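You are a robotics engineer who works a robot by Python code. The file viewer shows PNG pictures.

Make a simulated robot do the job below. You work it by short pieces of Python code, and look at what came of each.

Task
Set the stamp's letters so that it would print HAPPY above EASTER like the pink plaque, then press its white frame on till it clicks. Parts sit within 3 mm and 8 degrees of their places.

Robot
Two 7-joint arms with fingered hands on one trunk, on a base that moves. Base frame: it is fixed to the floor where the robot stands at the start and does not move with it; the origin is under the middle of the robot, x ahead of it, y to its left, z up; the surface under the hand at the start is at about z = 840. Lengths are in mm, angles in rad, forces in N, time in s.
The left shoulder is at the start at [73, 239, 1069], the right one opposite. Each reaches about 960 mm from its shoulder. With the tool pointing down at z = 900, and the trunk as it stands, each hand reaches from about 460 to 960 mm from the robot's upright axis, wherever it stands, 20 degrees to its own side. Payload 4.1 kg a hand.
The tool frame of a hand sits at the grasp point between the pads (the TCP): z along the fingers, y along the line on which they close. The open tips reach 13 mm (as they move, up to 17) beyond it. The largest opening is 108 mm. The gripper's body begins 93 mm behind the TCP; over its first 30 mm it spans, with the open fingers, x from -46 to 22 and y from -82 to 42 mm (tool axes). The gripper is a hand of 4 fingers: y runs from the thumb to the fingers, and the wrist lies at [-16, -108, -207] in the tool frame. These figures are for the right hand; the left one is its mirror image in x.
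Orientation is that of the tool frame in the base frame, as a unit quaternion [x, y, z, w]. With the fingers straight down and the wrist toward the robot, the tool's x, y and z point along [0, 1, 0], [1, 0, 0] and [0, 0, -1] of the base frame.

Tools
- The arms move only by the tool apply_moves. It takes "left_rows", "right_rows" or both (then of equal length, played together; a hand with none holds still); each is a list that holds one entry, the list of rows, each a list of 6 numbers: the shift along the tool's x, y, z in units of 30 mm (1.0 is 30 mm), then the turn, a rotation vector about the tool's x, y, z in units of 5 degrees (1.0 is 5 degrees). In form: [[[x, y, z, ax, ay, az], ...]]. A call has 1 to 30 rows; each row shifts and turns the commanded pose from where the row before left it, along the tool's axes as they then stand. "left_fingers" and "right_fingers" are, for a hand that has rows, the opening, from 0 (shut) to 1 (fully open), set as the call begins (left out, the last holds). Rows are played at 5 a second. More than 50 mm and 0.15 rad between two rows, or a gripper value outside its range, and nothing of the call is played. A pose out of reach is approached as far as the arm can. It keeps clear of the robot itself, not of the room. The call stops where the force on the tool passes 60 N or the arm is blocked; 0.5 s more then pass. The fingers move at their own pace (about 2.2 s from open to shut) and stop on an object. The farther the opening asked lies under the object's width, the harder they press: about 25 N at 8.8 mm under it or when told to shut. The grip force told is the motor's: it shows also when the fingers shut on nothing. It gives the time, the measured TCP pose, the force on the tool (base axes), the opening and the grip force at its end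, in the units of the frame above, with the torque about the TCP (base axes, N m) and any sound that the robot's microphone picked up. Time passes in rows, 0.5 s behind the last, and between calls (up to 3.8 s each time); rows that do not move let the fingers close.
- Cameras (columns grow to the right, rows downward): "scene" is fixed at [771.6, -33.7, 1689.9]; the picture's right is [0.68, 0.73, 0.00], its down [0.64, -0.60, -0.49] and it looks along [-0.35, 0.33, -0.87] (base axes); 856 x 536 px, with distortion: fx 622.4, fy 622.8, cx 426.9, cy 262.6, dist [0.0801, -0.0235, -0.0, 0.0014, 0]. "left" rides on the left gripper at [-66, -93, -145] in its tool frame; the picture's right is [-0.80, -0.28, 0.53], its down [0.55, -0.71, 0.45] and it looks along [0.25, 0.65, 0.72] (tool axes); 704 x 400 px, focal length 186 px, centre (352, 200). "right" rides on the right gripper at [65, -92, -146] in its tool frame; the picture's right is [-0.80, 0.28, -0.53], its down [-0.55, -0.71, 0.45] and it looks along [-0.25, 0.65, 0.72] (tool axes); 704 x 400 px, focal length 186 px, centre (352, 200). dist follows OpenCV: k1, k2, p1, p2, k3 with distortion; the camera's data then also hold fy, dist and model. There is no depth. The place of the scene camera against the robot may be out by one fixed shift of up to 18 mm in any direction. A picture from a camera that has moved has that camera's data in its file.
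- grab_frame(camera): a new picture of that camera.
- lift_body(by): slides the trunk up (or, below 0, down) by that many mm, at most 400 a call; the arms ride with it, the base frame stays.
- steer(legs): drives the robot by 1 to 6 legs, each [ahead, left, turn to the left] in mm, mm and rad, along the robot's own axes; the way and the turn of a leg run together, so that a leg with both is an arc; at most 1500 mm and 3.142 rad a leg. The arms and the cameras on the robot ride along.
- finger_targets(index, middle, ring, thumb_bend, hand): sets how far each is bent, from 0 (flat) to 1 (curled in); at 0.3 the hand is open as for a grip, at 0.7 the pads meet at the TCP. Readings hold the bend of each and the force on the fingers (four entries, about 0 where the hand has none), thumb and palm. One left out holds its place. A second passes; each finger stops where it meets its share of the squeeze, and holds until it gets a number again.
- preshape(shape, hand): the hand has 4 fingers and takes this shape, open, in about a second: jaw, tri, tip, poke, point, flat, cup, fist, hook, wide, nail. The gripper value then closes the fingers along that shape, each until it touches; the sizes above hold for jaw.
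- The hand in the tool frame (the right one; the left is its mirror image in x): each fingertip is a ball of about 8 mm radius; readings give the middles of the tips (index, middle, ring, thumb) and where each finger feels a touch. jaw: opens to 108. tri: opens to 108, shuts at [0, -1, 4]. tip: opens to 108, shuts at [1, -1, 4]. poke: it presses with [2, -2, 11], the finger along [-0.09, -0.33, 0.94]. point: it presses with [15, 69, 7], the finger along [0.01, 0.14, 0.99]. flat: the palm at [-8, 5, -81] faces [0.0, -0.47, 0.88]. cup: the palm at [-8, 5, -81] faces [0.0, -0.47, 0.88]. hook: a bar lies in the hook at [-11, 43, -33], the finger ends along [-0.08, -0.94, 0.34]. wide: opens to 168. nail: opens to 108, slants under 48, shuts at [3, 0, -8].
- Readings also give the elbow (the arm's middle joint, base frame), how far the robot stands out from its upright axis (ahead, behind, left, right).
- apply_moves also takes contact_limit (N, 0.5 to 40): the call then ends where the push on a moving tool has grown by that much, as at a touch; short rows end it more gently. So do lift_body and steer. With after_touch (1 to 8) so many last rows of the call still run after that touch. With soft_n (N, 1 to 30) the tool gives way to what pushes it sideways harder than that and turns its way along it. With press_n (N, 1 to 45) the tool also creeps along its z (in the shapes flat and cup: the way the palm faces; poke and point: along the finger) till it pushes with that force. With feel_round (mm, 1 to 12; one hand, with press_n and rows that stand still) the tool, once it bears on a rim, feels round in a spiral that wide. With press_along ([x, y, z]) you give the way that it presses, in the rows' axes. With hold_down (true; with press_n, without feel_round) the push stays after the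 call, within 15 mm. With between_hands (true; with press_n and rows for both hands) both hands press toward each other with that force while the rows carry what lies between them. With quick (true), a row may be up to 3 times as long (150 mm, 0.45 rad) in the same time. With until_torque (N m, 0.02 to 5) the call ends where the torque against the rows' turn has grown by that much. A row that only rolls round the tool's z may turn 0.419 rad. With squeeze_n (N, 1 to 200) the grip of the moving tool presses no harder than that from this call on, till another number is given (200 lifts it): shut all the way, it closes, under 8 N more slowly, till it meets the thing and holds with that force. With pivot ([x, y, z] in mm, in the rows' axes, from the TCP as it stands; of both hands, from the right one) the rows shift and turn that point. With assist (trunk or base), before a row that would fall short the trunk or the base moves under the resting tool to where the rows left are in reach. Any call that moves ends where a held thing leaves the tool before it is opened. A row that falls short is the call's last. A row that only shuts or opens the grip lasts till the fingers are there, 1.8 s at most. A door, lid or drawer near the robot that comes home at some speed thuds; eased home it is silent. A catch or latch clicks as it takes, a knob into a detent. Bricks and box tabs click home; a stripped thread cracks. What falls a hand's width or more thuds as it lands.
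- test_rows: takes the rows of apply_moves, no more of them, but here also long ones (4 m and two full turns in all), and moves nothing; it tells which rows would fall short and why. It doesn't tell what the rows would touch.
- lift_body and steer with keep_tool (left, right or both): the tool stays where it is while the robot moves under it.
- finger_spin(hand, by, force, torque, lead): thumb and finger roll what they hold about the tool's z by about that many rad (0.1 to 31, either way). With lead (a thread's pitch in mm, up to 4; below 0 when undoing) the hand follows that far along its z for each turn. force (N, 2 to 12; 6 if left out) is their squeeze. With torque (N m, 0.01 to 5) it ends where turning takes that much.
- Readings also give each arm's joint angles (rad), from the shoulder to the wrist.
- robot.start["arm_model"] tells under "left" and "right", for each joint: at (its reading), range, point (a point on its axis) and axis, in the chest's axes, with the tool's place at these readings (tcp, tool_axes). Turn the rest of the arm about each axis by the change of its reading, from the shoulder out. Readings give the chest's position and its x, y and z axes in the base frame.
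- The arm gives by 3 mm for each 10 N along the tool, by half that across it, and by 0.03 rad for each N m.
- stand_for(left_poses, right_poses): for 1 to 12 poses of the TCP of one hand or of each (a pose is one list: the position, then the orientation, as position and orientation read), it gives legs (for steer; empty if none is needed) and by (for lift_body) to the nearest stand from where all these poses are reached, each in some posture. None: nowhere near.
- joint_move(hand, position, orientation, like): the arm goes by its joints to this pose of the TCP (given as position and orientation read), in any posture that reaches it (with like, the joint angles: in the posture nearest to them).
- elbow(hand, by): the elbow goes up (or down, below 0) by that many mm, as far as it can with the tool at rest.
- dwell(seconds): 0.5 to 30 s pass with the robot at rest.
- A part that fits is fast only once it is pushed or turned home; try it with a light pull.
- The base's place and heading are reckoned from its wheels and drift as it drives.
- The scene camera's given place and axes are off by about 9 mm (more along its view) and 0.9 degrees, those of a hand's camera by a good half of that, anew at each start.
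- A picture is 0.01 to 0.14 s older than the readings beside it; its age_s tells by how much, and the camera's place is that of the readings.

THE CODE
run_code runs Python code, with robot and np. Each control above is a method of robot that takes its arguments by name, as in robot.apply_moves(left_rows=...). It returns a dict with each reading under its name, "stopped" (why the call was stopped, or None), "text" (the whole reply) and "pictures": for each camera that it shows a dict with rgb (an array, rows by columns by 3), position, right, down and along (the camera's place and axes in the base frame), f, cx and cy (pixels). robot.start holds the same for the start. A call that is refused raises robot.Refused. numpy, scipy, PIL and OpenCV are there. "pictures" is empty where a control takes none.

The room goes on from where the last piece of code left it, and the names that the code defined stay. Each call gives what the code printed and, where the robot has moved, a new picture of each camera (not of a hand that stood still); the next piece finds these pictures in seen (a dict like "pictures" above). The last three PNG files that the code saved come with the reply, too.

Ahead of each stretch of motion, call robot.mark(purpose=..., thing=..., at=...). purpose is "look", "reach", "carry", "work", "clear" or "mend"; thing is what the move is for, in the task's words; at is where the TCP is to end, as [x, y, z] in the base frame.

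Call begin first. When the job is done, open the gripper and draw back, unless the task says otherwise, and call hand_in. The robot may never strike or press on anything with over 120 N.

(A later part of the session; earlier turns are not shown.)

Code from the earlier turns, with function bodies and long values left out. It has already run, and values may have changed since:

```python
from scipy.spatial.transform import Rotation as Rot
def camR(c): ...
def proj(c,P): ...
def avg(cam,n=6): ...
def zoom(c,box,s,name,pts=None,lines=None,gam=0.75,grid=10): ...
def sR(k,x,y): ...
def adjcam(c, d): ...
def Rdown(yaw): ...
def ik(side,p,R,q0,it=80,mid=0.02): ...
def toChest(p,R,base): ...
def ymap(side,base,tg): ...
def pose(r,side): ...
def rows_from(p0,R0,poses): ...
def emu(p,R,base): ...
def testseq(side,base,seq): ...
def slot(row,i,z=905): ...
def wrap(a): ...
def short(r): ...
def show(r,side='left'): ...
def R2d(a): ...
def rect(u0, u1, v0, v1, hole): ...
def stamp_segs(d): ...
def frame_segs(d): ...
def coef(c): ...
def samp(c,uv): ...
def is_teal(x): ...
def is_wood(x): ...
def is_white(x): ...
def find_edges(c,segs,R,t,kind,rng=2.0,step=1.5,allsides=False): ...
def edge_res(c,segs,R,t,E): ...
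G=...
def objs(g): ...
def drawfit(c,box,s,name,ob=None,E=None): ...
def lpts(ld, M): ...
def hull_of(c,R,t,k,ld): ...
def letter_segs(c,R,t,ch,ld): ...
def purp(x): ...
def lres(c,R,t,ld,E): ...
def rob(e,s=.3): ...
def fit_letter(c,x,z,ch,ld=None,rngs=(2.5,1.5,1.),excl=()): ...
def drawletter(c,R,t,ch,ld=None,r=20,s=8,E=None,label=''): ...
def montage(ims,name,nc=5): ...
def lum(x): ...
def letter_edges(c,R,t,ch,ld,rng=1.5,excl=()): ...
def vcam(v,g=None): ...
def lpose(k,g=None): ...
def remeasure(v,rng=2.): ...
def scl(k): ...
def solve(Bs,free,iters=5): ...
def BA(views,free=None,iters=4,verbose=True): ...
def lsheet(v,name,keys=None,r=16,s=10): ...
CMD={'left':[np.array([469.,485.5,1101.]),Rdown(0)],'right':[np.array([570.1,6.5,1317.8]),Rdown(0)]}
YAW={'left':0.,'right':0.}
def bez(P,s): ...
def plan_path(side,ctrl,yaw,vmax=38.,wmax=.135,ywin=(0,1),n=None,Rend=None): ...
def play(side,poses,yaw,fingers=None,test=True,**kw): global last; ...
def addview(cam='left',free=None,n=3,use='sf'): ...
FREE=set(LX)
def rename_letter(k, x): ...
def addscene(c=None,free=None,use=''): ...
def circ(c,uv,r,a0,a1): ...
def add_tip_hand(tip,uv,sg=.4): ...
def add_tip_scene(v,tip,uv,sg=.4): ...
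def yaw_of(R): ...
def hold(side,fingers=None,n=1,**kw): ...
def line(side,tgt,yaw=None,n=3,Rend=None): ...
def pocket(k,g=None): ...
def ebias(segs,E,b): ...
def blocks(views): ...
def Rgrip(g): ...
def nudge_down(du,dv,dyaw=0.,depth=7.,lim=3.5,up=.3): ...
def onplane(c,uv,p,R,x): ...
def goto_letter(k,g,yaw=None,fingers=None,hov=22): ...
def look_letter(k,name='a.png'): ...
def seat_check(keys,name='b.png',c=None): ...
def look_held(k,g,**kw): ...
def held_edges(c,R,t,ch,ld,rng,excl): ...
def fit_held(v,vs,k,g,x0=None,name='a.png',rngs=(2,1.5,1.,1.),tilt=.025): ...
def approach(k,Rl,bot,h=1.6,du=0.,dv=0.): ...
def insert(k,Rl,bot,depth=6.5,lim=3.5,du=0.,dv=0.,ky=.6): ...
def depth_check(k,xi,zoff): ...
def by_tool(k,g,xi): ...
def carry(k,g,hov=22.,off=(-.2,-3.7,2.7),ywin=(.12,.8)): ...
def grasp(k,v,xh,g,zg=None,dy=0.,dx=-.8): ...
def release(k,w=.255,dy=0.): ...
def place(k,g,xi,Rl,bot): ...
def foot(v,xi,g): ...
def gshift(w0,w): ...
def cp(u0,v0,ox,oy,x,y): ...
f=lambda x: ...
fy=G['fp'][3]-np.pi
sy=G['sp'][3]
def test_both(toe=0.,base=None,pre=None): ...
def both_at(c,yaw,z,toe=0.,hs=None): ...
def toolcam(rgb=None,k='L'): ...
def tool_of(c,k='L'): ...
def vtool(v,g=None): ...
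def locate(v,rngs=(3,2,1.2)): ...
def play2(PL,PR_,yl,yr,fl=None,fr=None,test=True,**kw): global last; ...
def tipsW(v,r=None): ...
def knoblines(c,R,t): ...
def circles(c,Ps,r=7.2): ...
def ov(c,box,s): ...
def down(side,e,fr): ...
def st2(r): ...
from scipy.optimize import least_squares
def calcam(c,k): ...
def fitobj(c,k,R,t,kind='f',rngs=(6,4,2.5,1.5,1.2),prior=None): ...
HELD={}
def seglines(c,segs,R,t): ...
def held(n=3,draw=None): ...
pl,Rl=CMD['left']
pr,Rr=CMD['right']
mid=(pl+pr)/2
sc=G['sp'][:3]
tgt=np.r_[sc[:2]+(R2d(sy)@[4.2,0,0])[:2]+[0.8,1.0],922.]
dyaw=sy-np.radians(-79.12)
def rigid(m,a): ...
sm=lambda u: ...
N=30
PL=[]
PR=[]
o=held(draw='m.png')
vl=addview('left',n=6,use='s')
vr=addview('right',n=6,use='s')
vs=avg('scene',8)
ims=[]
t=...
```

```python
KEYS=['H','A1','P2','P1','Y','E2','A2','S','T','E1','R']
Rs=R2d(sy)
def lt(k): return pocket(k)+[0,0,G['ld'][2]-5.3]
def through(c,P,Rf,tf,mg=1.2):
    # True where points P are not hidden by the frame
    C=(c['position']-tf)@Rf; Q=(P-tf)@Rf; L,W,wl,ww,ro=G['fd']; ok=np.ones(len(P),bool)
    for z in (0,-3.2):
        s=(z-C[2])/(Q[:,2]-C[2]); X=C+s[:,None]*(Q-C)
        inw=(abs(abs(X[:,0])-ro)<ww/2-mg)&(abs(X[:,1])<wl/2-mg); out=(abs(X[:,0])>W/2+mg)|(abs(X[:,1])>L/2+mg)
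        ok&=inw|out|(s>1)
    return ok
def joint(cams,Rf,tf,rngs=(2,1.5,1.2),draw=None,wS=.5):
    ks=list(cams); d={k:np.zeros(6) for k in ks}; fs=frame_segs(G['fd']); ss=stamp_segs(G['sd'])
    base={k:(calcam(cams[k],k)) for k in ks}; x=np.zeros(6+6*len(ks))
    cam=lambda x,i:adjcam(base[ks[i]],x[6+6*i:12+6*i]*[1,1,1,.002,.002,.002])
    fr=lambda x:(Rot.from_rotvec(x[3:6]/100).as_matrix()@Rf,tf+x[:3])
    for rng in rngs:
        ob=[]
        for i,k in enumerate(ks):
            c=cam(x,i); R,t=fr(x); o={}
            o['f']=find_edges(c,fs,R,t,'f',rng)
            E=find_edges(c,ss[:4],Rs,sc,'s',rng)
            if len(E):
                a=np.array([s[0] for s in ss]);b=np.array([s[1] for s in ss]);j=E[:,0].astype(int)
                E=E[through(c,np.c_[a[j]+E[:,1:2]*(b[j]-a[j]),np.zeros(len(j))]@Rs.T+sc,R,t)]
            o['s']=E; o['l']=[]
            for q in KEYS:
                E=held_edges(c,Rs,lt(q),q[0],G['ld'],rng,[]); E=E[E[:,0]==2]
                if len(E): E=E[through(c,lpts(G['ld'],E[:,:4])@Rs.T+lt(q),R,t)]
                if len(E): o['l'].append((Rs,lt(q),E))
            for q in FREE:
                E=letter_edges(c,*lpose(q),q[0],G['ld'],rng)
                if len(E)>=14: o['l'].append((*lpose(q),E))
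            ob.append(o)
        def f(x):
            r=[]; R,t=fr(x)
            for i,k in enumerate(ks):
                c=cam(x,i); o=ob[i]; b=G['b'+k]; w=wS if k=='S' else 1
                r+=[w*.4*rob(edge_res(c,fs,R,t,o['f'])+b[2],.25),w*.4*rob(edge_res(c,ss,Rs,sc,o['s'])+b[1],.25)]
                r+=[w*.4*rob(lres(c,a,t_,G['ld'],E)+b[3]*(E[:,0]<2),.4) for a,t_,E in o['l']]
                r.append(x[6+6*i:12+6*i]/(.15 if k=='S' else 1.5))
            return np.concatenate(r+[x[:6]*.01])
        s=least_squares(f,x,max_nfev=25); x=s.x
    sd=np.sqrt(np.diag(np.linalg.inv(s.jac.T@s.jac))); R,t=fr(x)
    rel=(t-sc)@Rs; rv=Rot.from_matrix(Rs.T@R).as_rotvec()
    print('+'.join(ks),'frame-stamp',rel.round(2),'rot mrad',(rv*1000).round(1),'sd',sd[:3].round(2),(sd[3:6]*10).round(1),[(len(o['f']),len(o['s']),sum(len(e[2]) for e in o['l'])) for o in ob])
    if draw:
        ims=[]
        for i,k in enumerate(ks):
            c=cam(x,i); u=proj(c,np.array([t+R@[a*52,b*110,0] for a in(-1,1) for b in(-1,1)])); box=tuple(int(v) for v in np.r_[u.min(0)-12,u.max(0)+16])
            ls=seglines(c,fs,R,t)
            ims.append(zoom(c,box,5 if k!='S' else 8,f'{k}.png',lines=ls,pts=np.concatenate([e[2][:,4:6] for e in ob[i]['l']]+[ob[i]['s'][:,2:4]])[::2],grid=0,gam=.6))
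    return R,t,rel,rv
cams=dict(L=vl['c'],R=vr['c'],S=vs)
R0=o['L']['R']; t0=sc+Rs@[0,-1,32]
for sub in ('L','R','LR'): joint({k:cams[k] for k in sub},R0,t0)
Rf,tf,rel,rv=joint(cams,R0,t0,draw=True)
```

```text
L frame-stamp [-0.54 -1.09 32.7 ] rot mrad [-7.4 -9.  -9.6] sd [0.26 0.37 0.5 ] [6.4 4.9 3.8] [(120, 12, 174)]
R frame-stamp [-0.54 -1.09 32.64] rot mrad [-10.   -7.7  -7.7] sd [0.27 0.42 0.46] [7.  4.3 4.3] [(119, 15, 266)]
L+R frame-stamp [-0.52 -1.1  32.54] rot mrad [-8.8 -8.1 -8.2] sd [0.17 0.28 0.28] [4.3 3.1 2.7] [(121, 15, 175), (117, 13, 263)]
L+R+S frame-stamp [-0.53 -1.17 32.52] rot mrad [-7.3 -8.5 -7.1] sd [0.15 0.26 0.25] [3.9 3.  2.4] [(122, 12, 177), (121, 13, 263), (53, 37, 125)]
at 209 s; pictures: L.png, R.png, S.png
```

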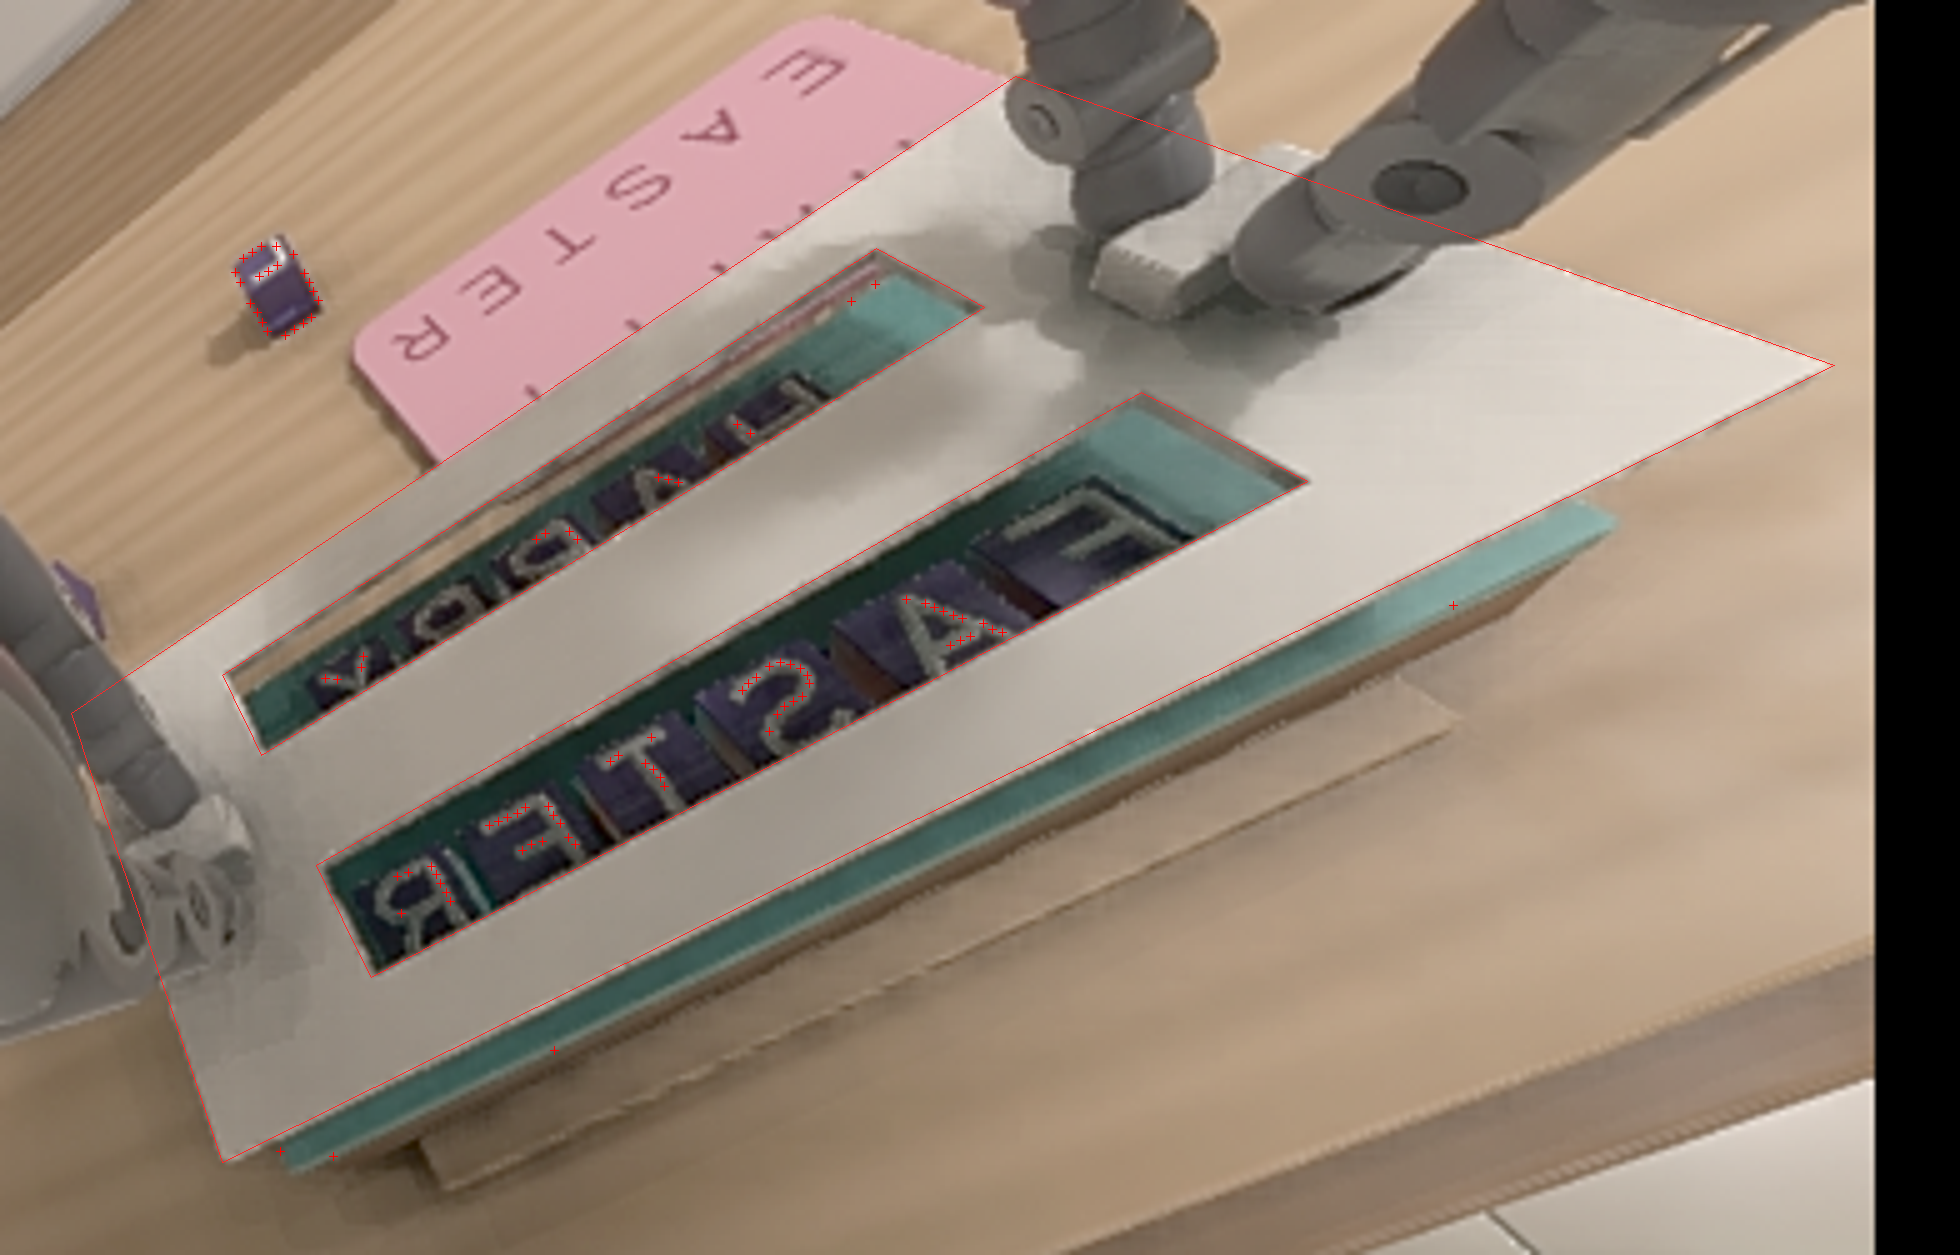

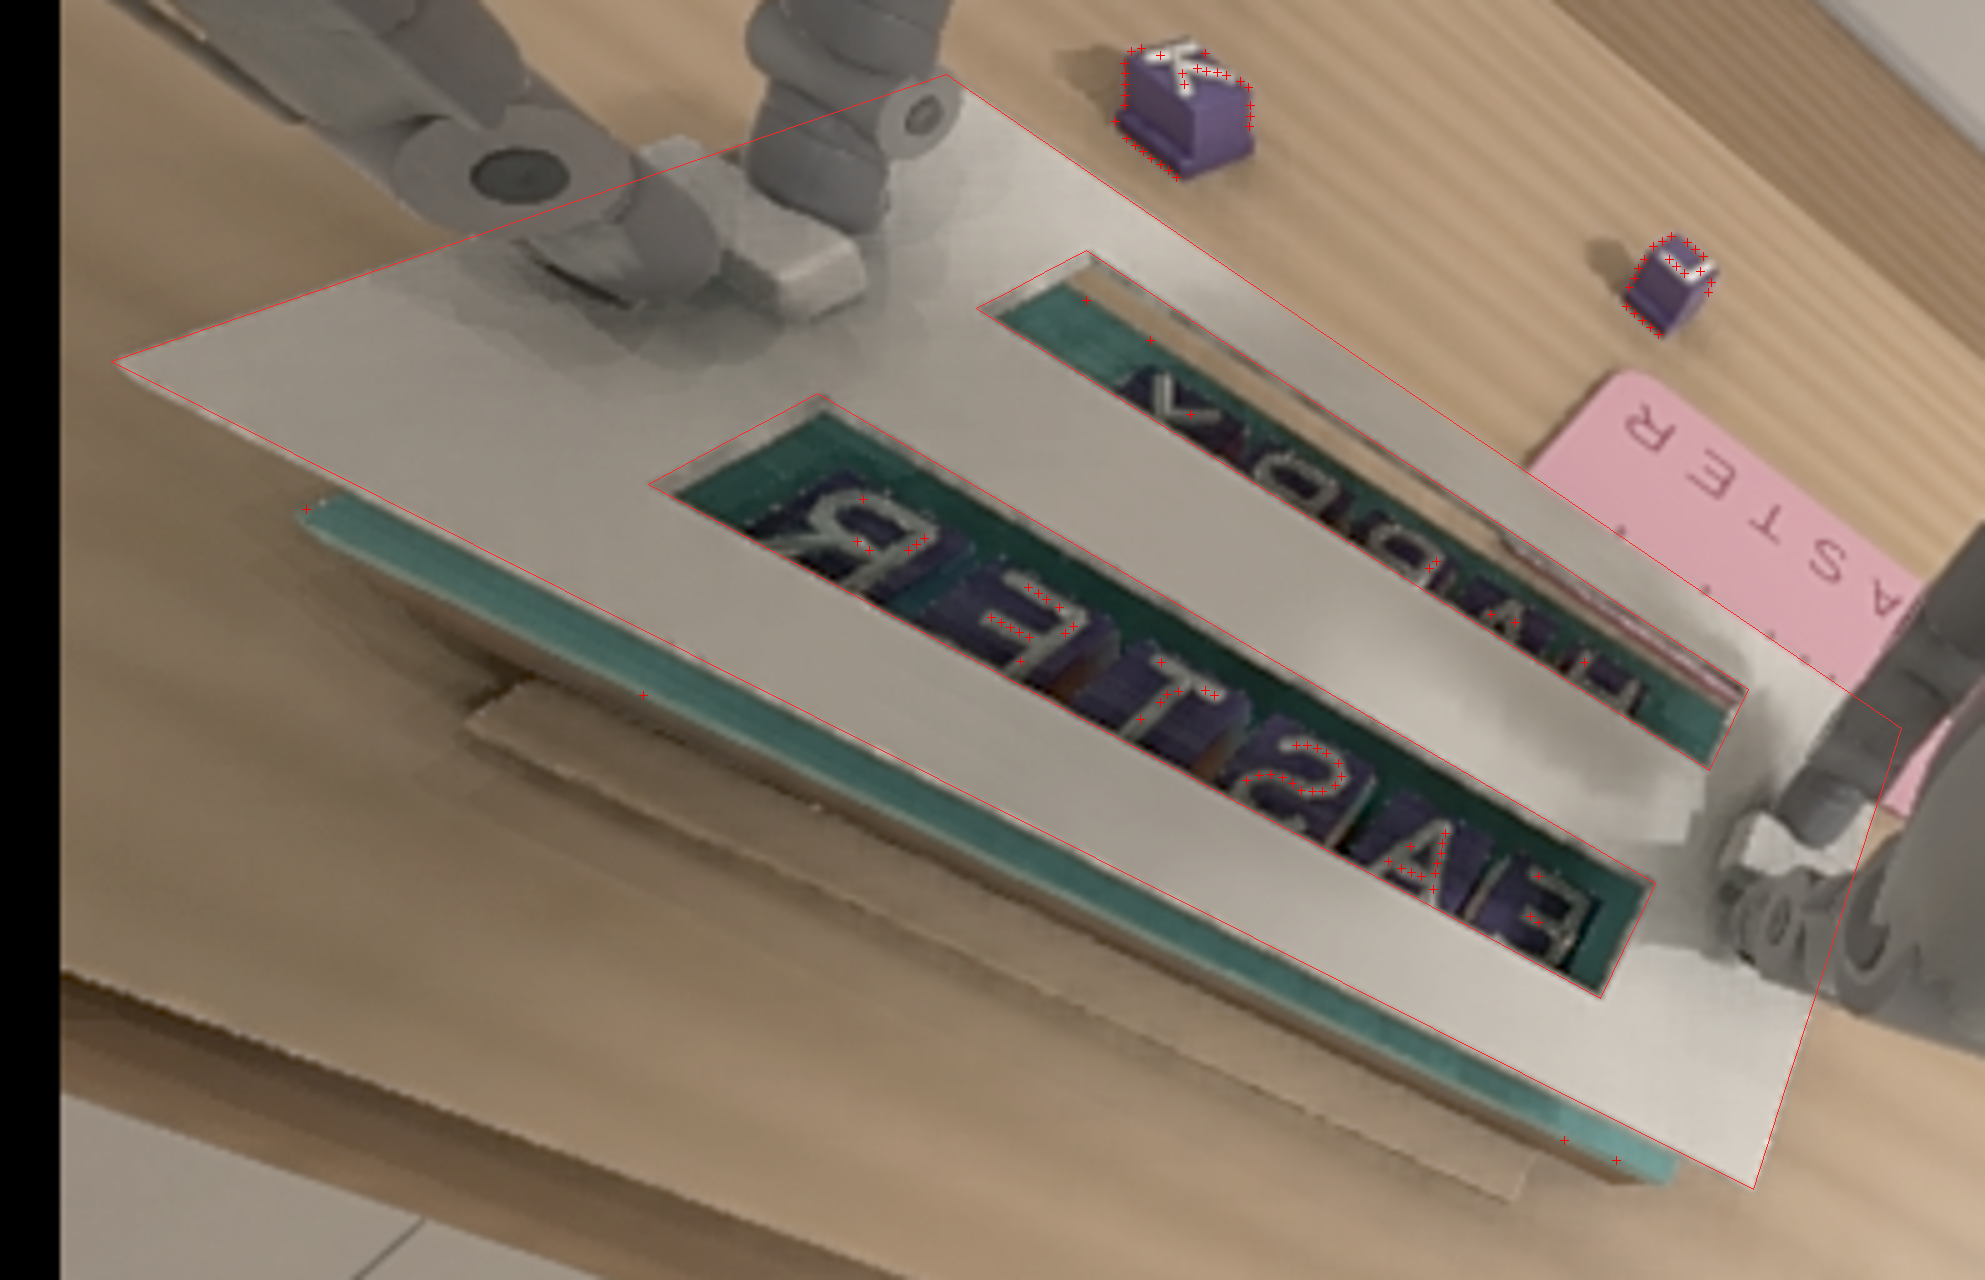

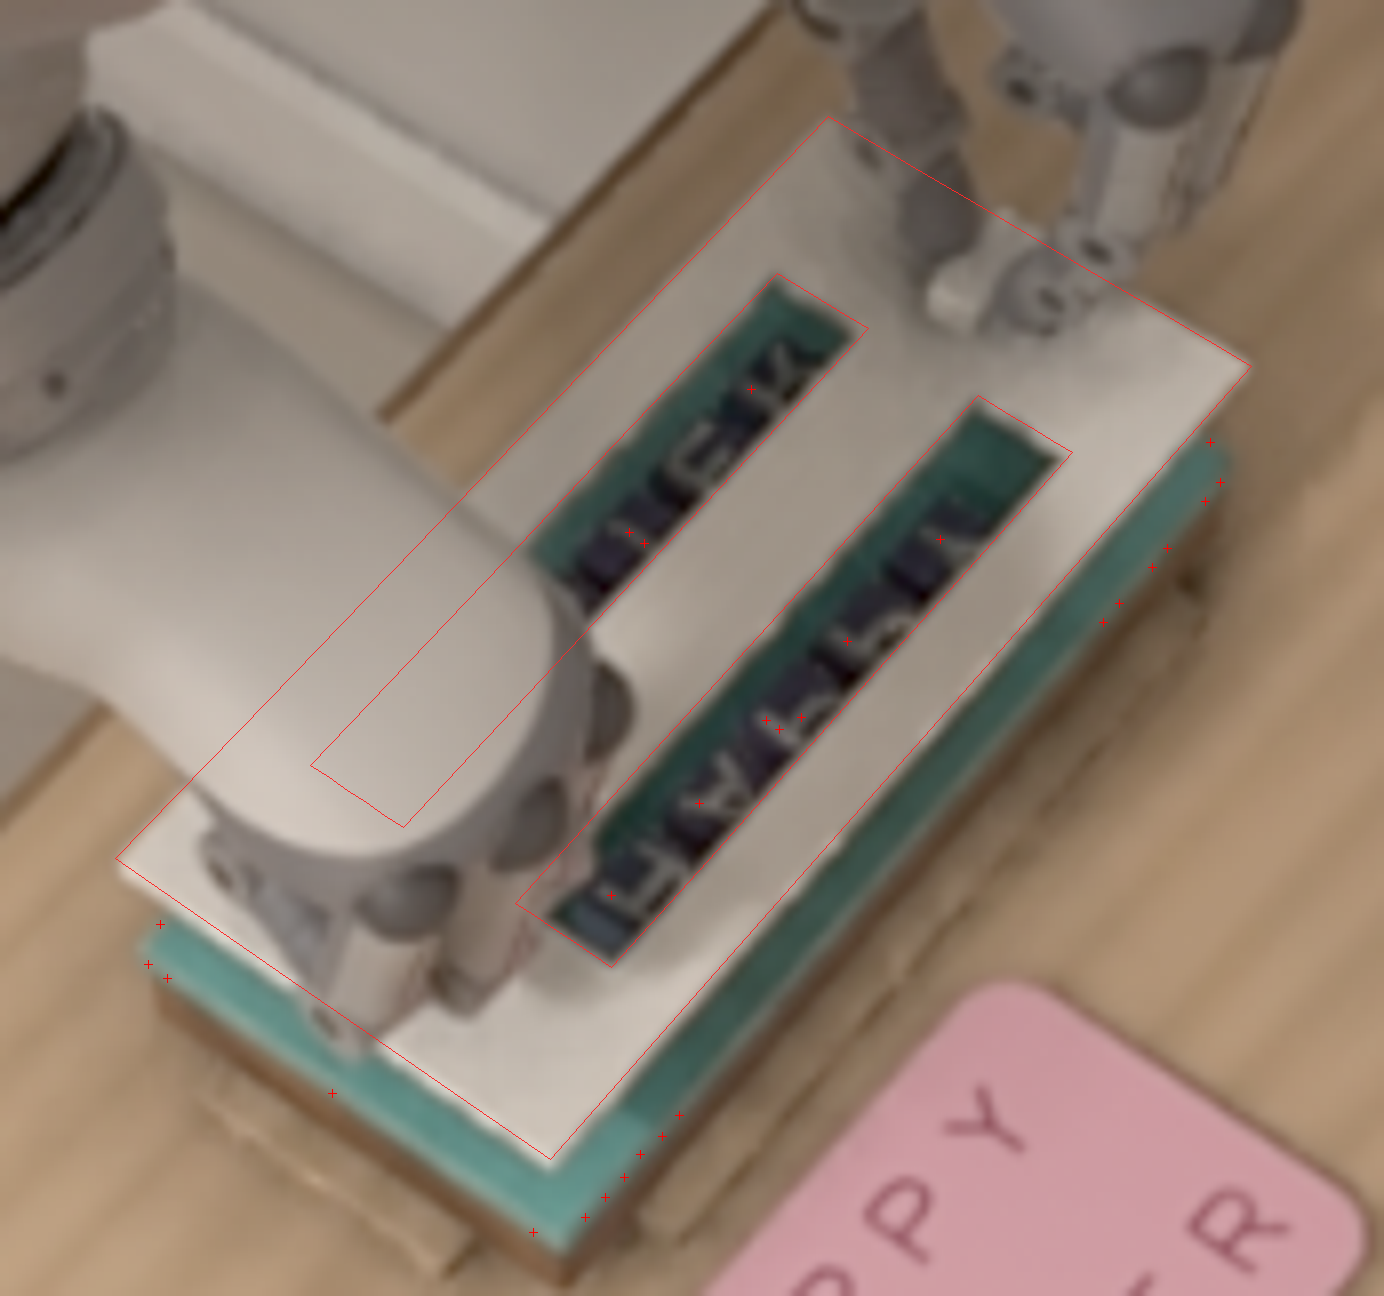

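```python
def fmove(sh,rv,prof,spread=0.,**kw):
    # rigid move of the held frame: shift sh and turn rv in the stamp's axes; prof = list of (lateral share, vertical share)
    (pl,Rl),(pr,Rr)=CMD['left'],CMD['right']; m=(pl+pr)/2+(Rs@[-3.5,0,-13]); PL=[];PR=[]
    for a,b in prof:
        Q=Rot.from_rotvec(Rs@np.array(rv)*a).as_matrix(); d=Rs@(np.array(sh)*[a,a,b]); s=Rs@[0,spread*a,0]
        PL.append((m+Q@(pl-m)+d+s,Q@Rl)); PR.append((m+Q@(pr-m)+d-s,Q@Rr))
    dy=rv[2]
    return play2(PL,PR,YAW['left']+dy,YAW['right']+dy,**kw)
robot.mark(purpose='carry',thing='white frame',at=[float(v) for v in CMD['left'][0]+[0,1,-12]])
r=fmove([0.53,1.15,-12],[.008,.006,.008],[(.4,.2),(.8,.5),(1,.8),(1,1)],spread=.4)
def meas(z,draw=None):
    global Rf,tf,rel,rv
    cams=dict(L=avg('left',5),R=avg('right',5),S=avg('scene',5))
    Rf,tf,rel,rv=joint(cams,Rs,sc+[0,0,z],rngs=(2.5,1.5,1.2),draw=draw); return cams
cams=meas(20.5)
```

```text
t 210.2 rows 4 stop None
  left cmd [410.6 427.2 910.1] read [406.7 426.3 913.5] rot [-5.  2.  2.] F [-0.4, 3.4, 1.3] T [0.01, 0.01, -0.01] w 8.3 g 8.2 ff [7.1, 0.0, 0.0, 0.1, 6.6, 0.1]
     tips [-2.5, 6.5, 4.1] [0.8, -16.5, 3.1] touch [[-2.1, 1.5, 5.0], None, None, [-0.6, -9.9, 4.3]] q [1.194, 1.682, -2.093, 2.295, 0.042, -0.74, 1.934]
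  right cmd [438.  244.8 909.9] read [436.3 243.5 910.7] rot [-11.   1.  -6.] F [0.3, -2.3, -0.9] T [0.02, 0.01, 0.02] w 5.6 g 8.4 ff [6.9, 0.0, 0.0, 0.0, 6.9, 0.0]
     tips [1.1, 6.2, 4.5] [0.5, -15.7, 2.9] touch [[1.2, 1.9, 5.1], None, None, [0.0, -10.1, 4.5]] q [1.716, -0.026, -1.689, 1.37, -2.129, 1.211, -1.321]
L+R+S frame-stamp [-0.22 -0.18 20.82] rot mrad [12.3 -4.3  4. ] sd [0.14 0.27 0.19] [3.7 3.5 2.6] [(80, 1, 386), (97, 2, 474), (46, 17, 194)]
at 210 s; pictures: scene, right, left
```

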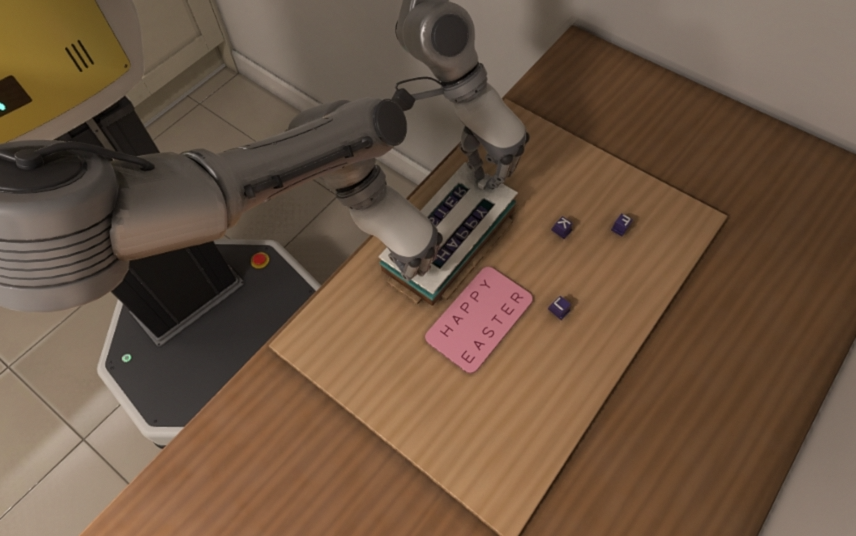

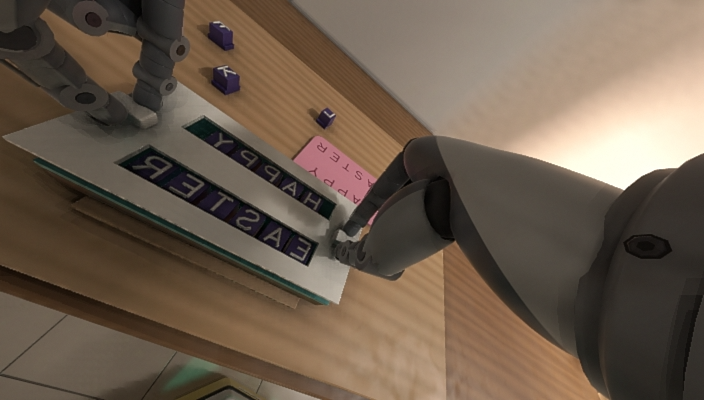

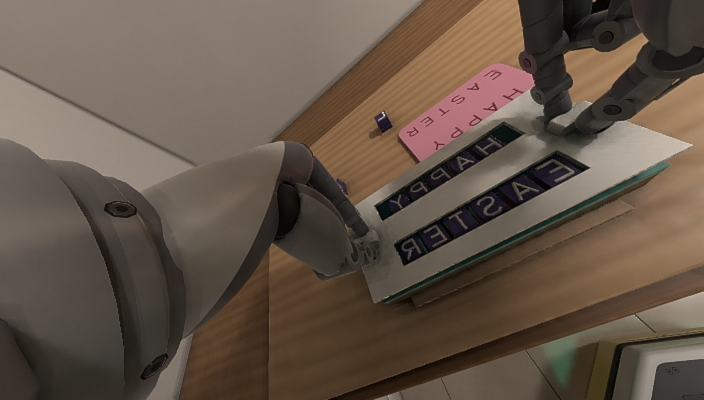

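```python
robot.mark(purpose='carry',thing='white frame',at=[float(v) for v in CMD['left'][0]+[0,0,-18.5]])
before={s:[CMD[s][0].copy(),CMD[s][1].copy()] for s in CMD}
r=fmove([0.2,0.2,-18],[-.008,.002,-.003],[(.7,.1),(1,.22),(1,.36),(1,.52),(1,.68),(1,.82),(1,.92),(1,1)],spread=.1,contact_limit=3.5)
print(r['text'][:400])
```

```text
t 212.6 rows 8 stop stopped in row 8 (right hand): the force on the tool changed by as much as was asked; the commanded pose now lies on the row's line, as far along as the tool got
  left cmd [411.  427.7 891.3] read [407.7 425.7 897.1] rot [3. 1. 4.] F [-0.5, 0.4, -1.9] T [0.01, 0.02, -0.02] w 6.9 g 7.9 ff [6.1, 0.0, 0.0, 0.1, 6.5, 0.1]
     tips [-0.5, 7.8, 4.1] [0.8, -16.5, 3.1] touch [[-0.6, 2.0, 4.9], None, None, [0.2, -10.4, 5.0]] q [1.199, 1.648, -2.135, 2.257, -0.014, -0.73, 1.995]
  right cmd [437.9 245.  892.6] read [433.9 242.8 896.6] rot [-3.  3. -3.] F [-1.4, -1.6, 0.3] T [-0.02, 0.01, 0.03] w 5.6 g 8.1 ff [7.2, 0.0, 0.0, 0.0, 7.5, 0.0]
     tips [1.1, 6.2, 4.5] [0.5, -15.7, 2.9] touch [[1.4, 1.9, 5.3], None, None, [-0.5, -9.7, 4.0]] q [1.616, -0.024, -1.621, 1.361, -2.225, 1.276, -1.372]
   {'heard': 'snap', 'stopped in row 8 (right hand)': "the force on the tool changed by as much as was asked; the commanded pose now lies on the row's line, as far along as the tool got"}
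t: 212.6
left_position: [407.7, 425.7, 897.1]
left_orientation: [0.652, 0.758, -0.002, -0.004]
left_ft_force: [-0.5, 0.4, -1.9]
left_wrist_torque: [0.01, 0.02, -0.02]
left_gripper_width: 6.9
left_grip_force: 7.9
left_shape: tip
left_bend: [0.69, 1.0, 1.0, 0.64]
left_finger forces: [6.1, 0.0, 0.0, 0.1, 6.5, 0.1]
left_fingertips: [[-0.5, 7.8, 4.1], [9.0, -2.6, -63.7], [26.7, -3.7, -71.1], [0.8, -16.
at 213 s; pictures: scene, right, left
```

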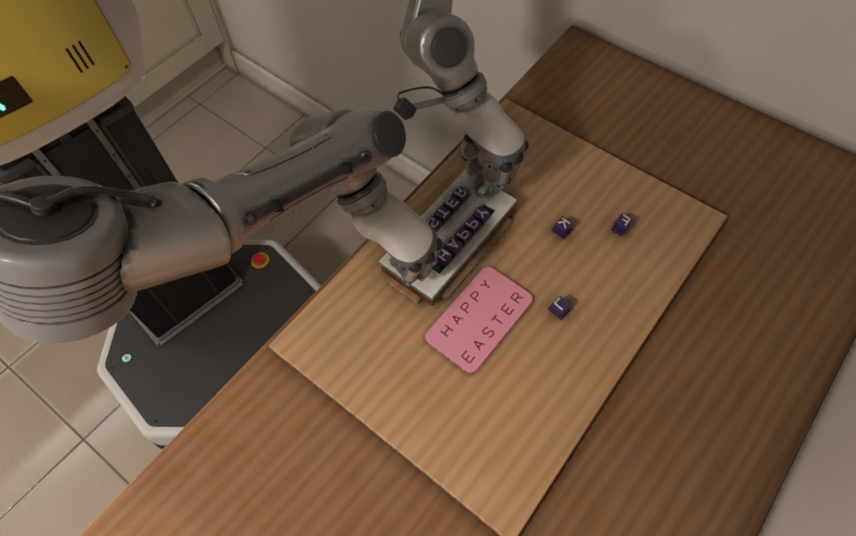

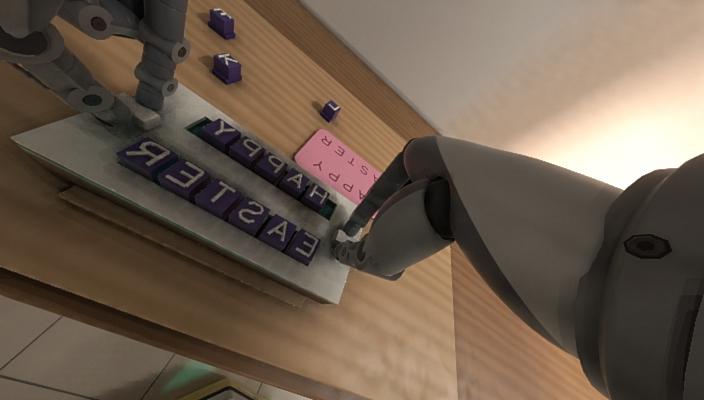

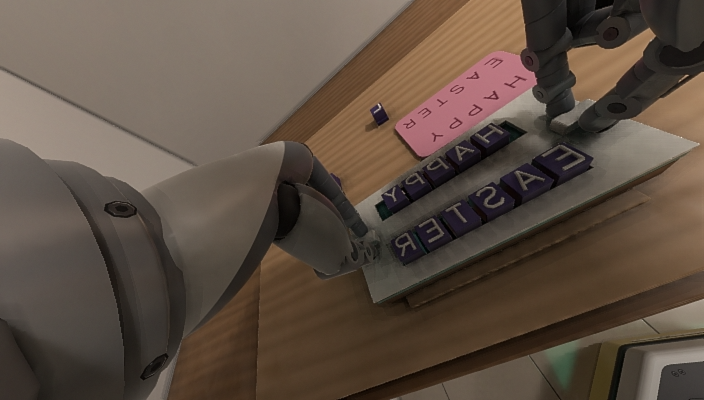

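```python
print(r['text'])
cams=meas(3.5,draw=True)
```

```text
t: 212.6
left_position: [407.7, 425.7, 897.1]
left_orientation: [0.652, 0.758, -0.002, -0.004]
left_ft_force: [-0.5, 0.4, -1.9]
left_wrist_torque: [0.01, 0.02, -0.02]
left_gripper_width: 6.9
left_grip_force: 7.9
left_shape: tip
left_bend: [0.69, 1.0, 1.0, 0.64]
left_finger forces: [6.1, 0.0, 0.0, 0.1, 6.5, 0.1]
left_fingertips: [[-0.5, 7.8, 4.1], [9.0, -2.6, -63.7], [26.7, -3.7, -71.1], [0.8, -16.5, 3.1]]
left_touch: [[-0.6, 2.0, 4.9], -, -, [0.2, -10.4, 5.0]]
left_joint angles: [1.199, 1.648, -2.135, 2.257, -0.014, -0.73, 1.995]
left_elbow: [126.1, 602.3, 1337.0]
right_position: [433.9, 242.8, 896.6]
right_orientation: [0.655, 0.756, -0.005, -0.003]
right_ft_force: [-1.4, -1.6, 0.3]
right_wrist_torque: [-0.02, 0.01, 0.03]
right_gripper_width: 5.6
right_grip_force: 8.1
right_shape: tip
right_bend: [0.69, 1.0, 1.0, 0.64]
right_finger forces: [7.2, 0.0, 0.0, 0.0, 7.5, 0.0]
right_fingertips: [[1.1, 6.2, 4.5], [-11.0, -3.1, -63.9], [-27.4, -4.2, -70.3], [0.5, -15.7, 2.9]]
right_touch: [[1.4, 1.9, 5.3], -, -, [-0.5, -9.7, 4.0]]
right_joint angles: [1.616, -0.024, -1.621, 1.361, -2.225, 1.276, -1.372]
right_elbow: [384.0, -84.6, 1260.8]
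left joints allow a turn about the tool's z of: [6.283, -0.873]
right joints allow a turn about the tool's z of: [0.698, -1.047]
trunk travel left (down, up): [-775.0, 165.0]
robot x, y, heading: [-62.0, 1.3, 0.003]
stands out: [545.0, 289.0, 688.0, 317.0]
chest position: [-56.8, 4.1, 1268.0]
chest axes: [[1.0, -0.0002, -0.0034], [0.0002, 1.0, -0.0028], [0.0034, 0.0028, 1.0]]
heard: snap
stopped in row 8 (right hand): the force on the tool changed by as much as was asked; the commanded pose now lies on the row's line, as far along as the tool got
L+R+S frame-stamp [0.17 0.18 4.8 ] rot mrad [-4.4  2.2 -4.7] sd [0.34 0.35 0.21] [3.9 5.1 3.1] [(65, 0, 370), (80, 0, 443), (39, 0, 213)]
at 213 s; pictures: L.png, R.png, S.png
```

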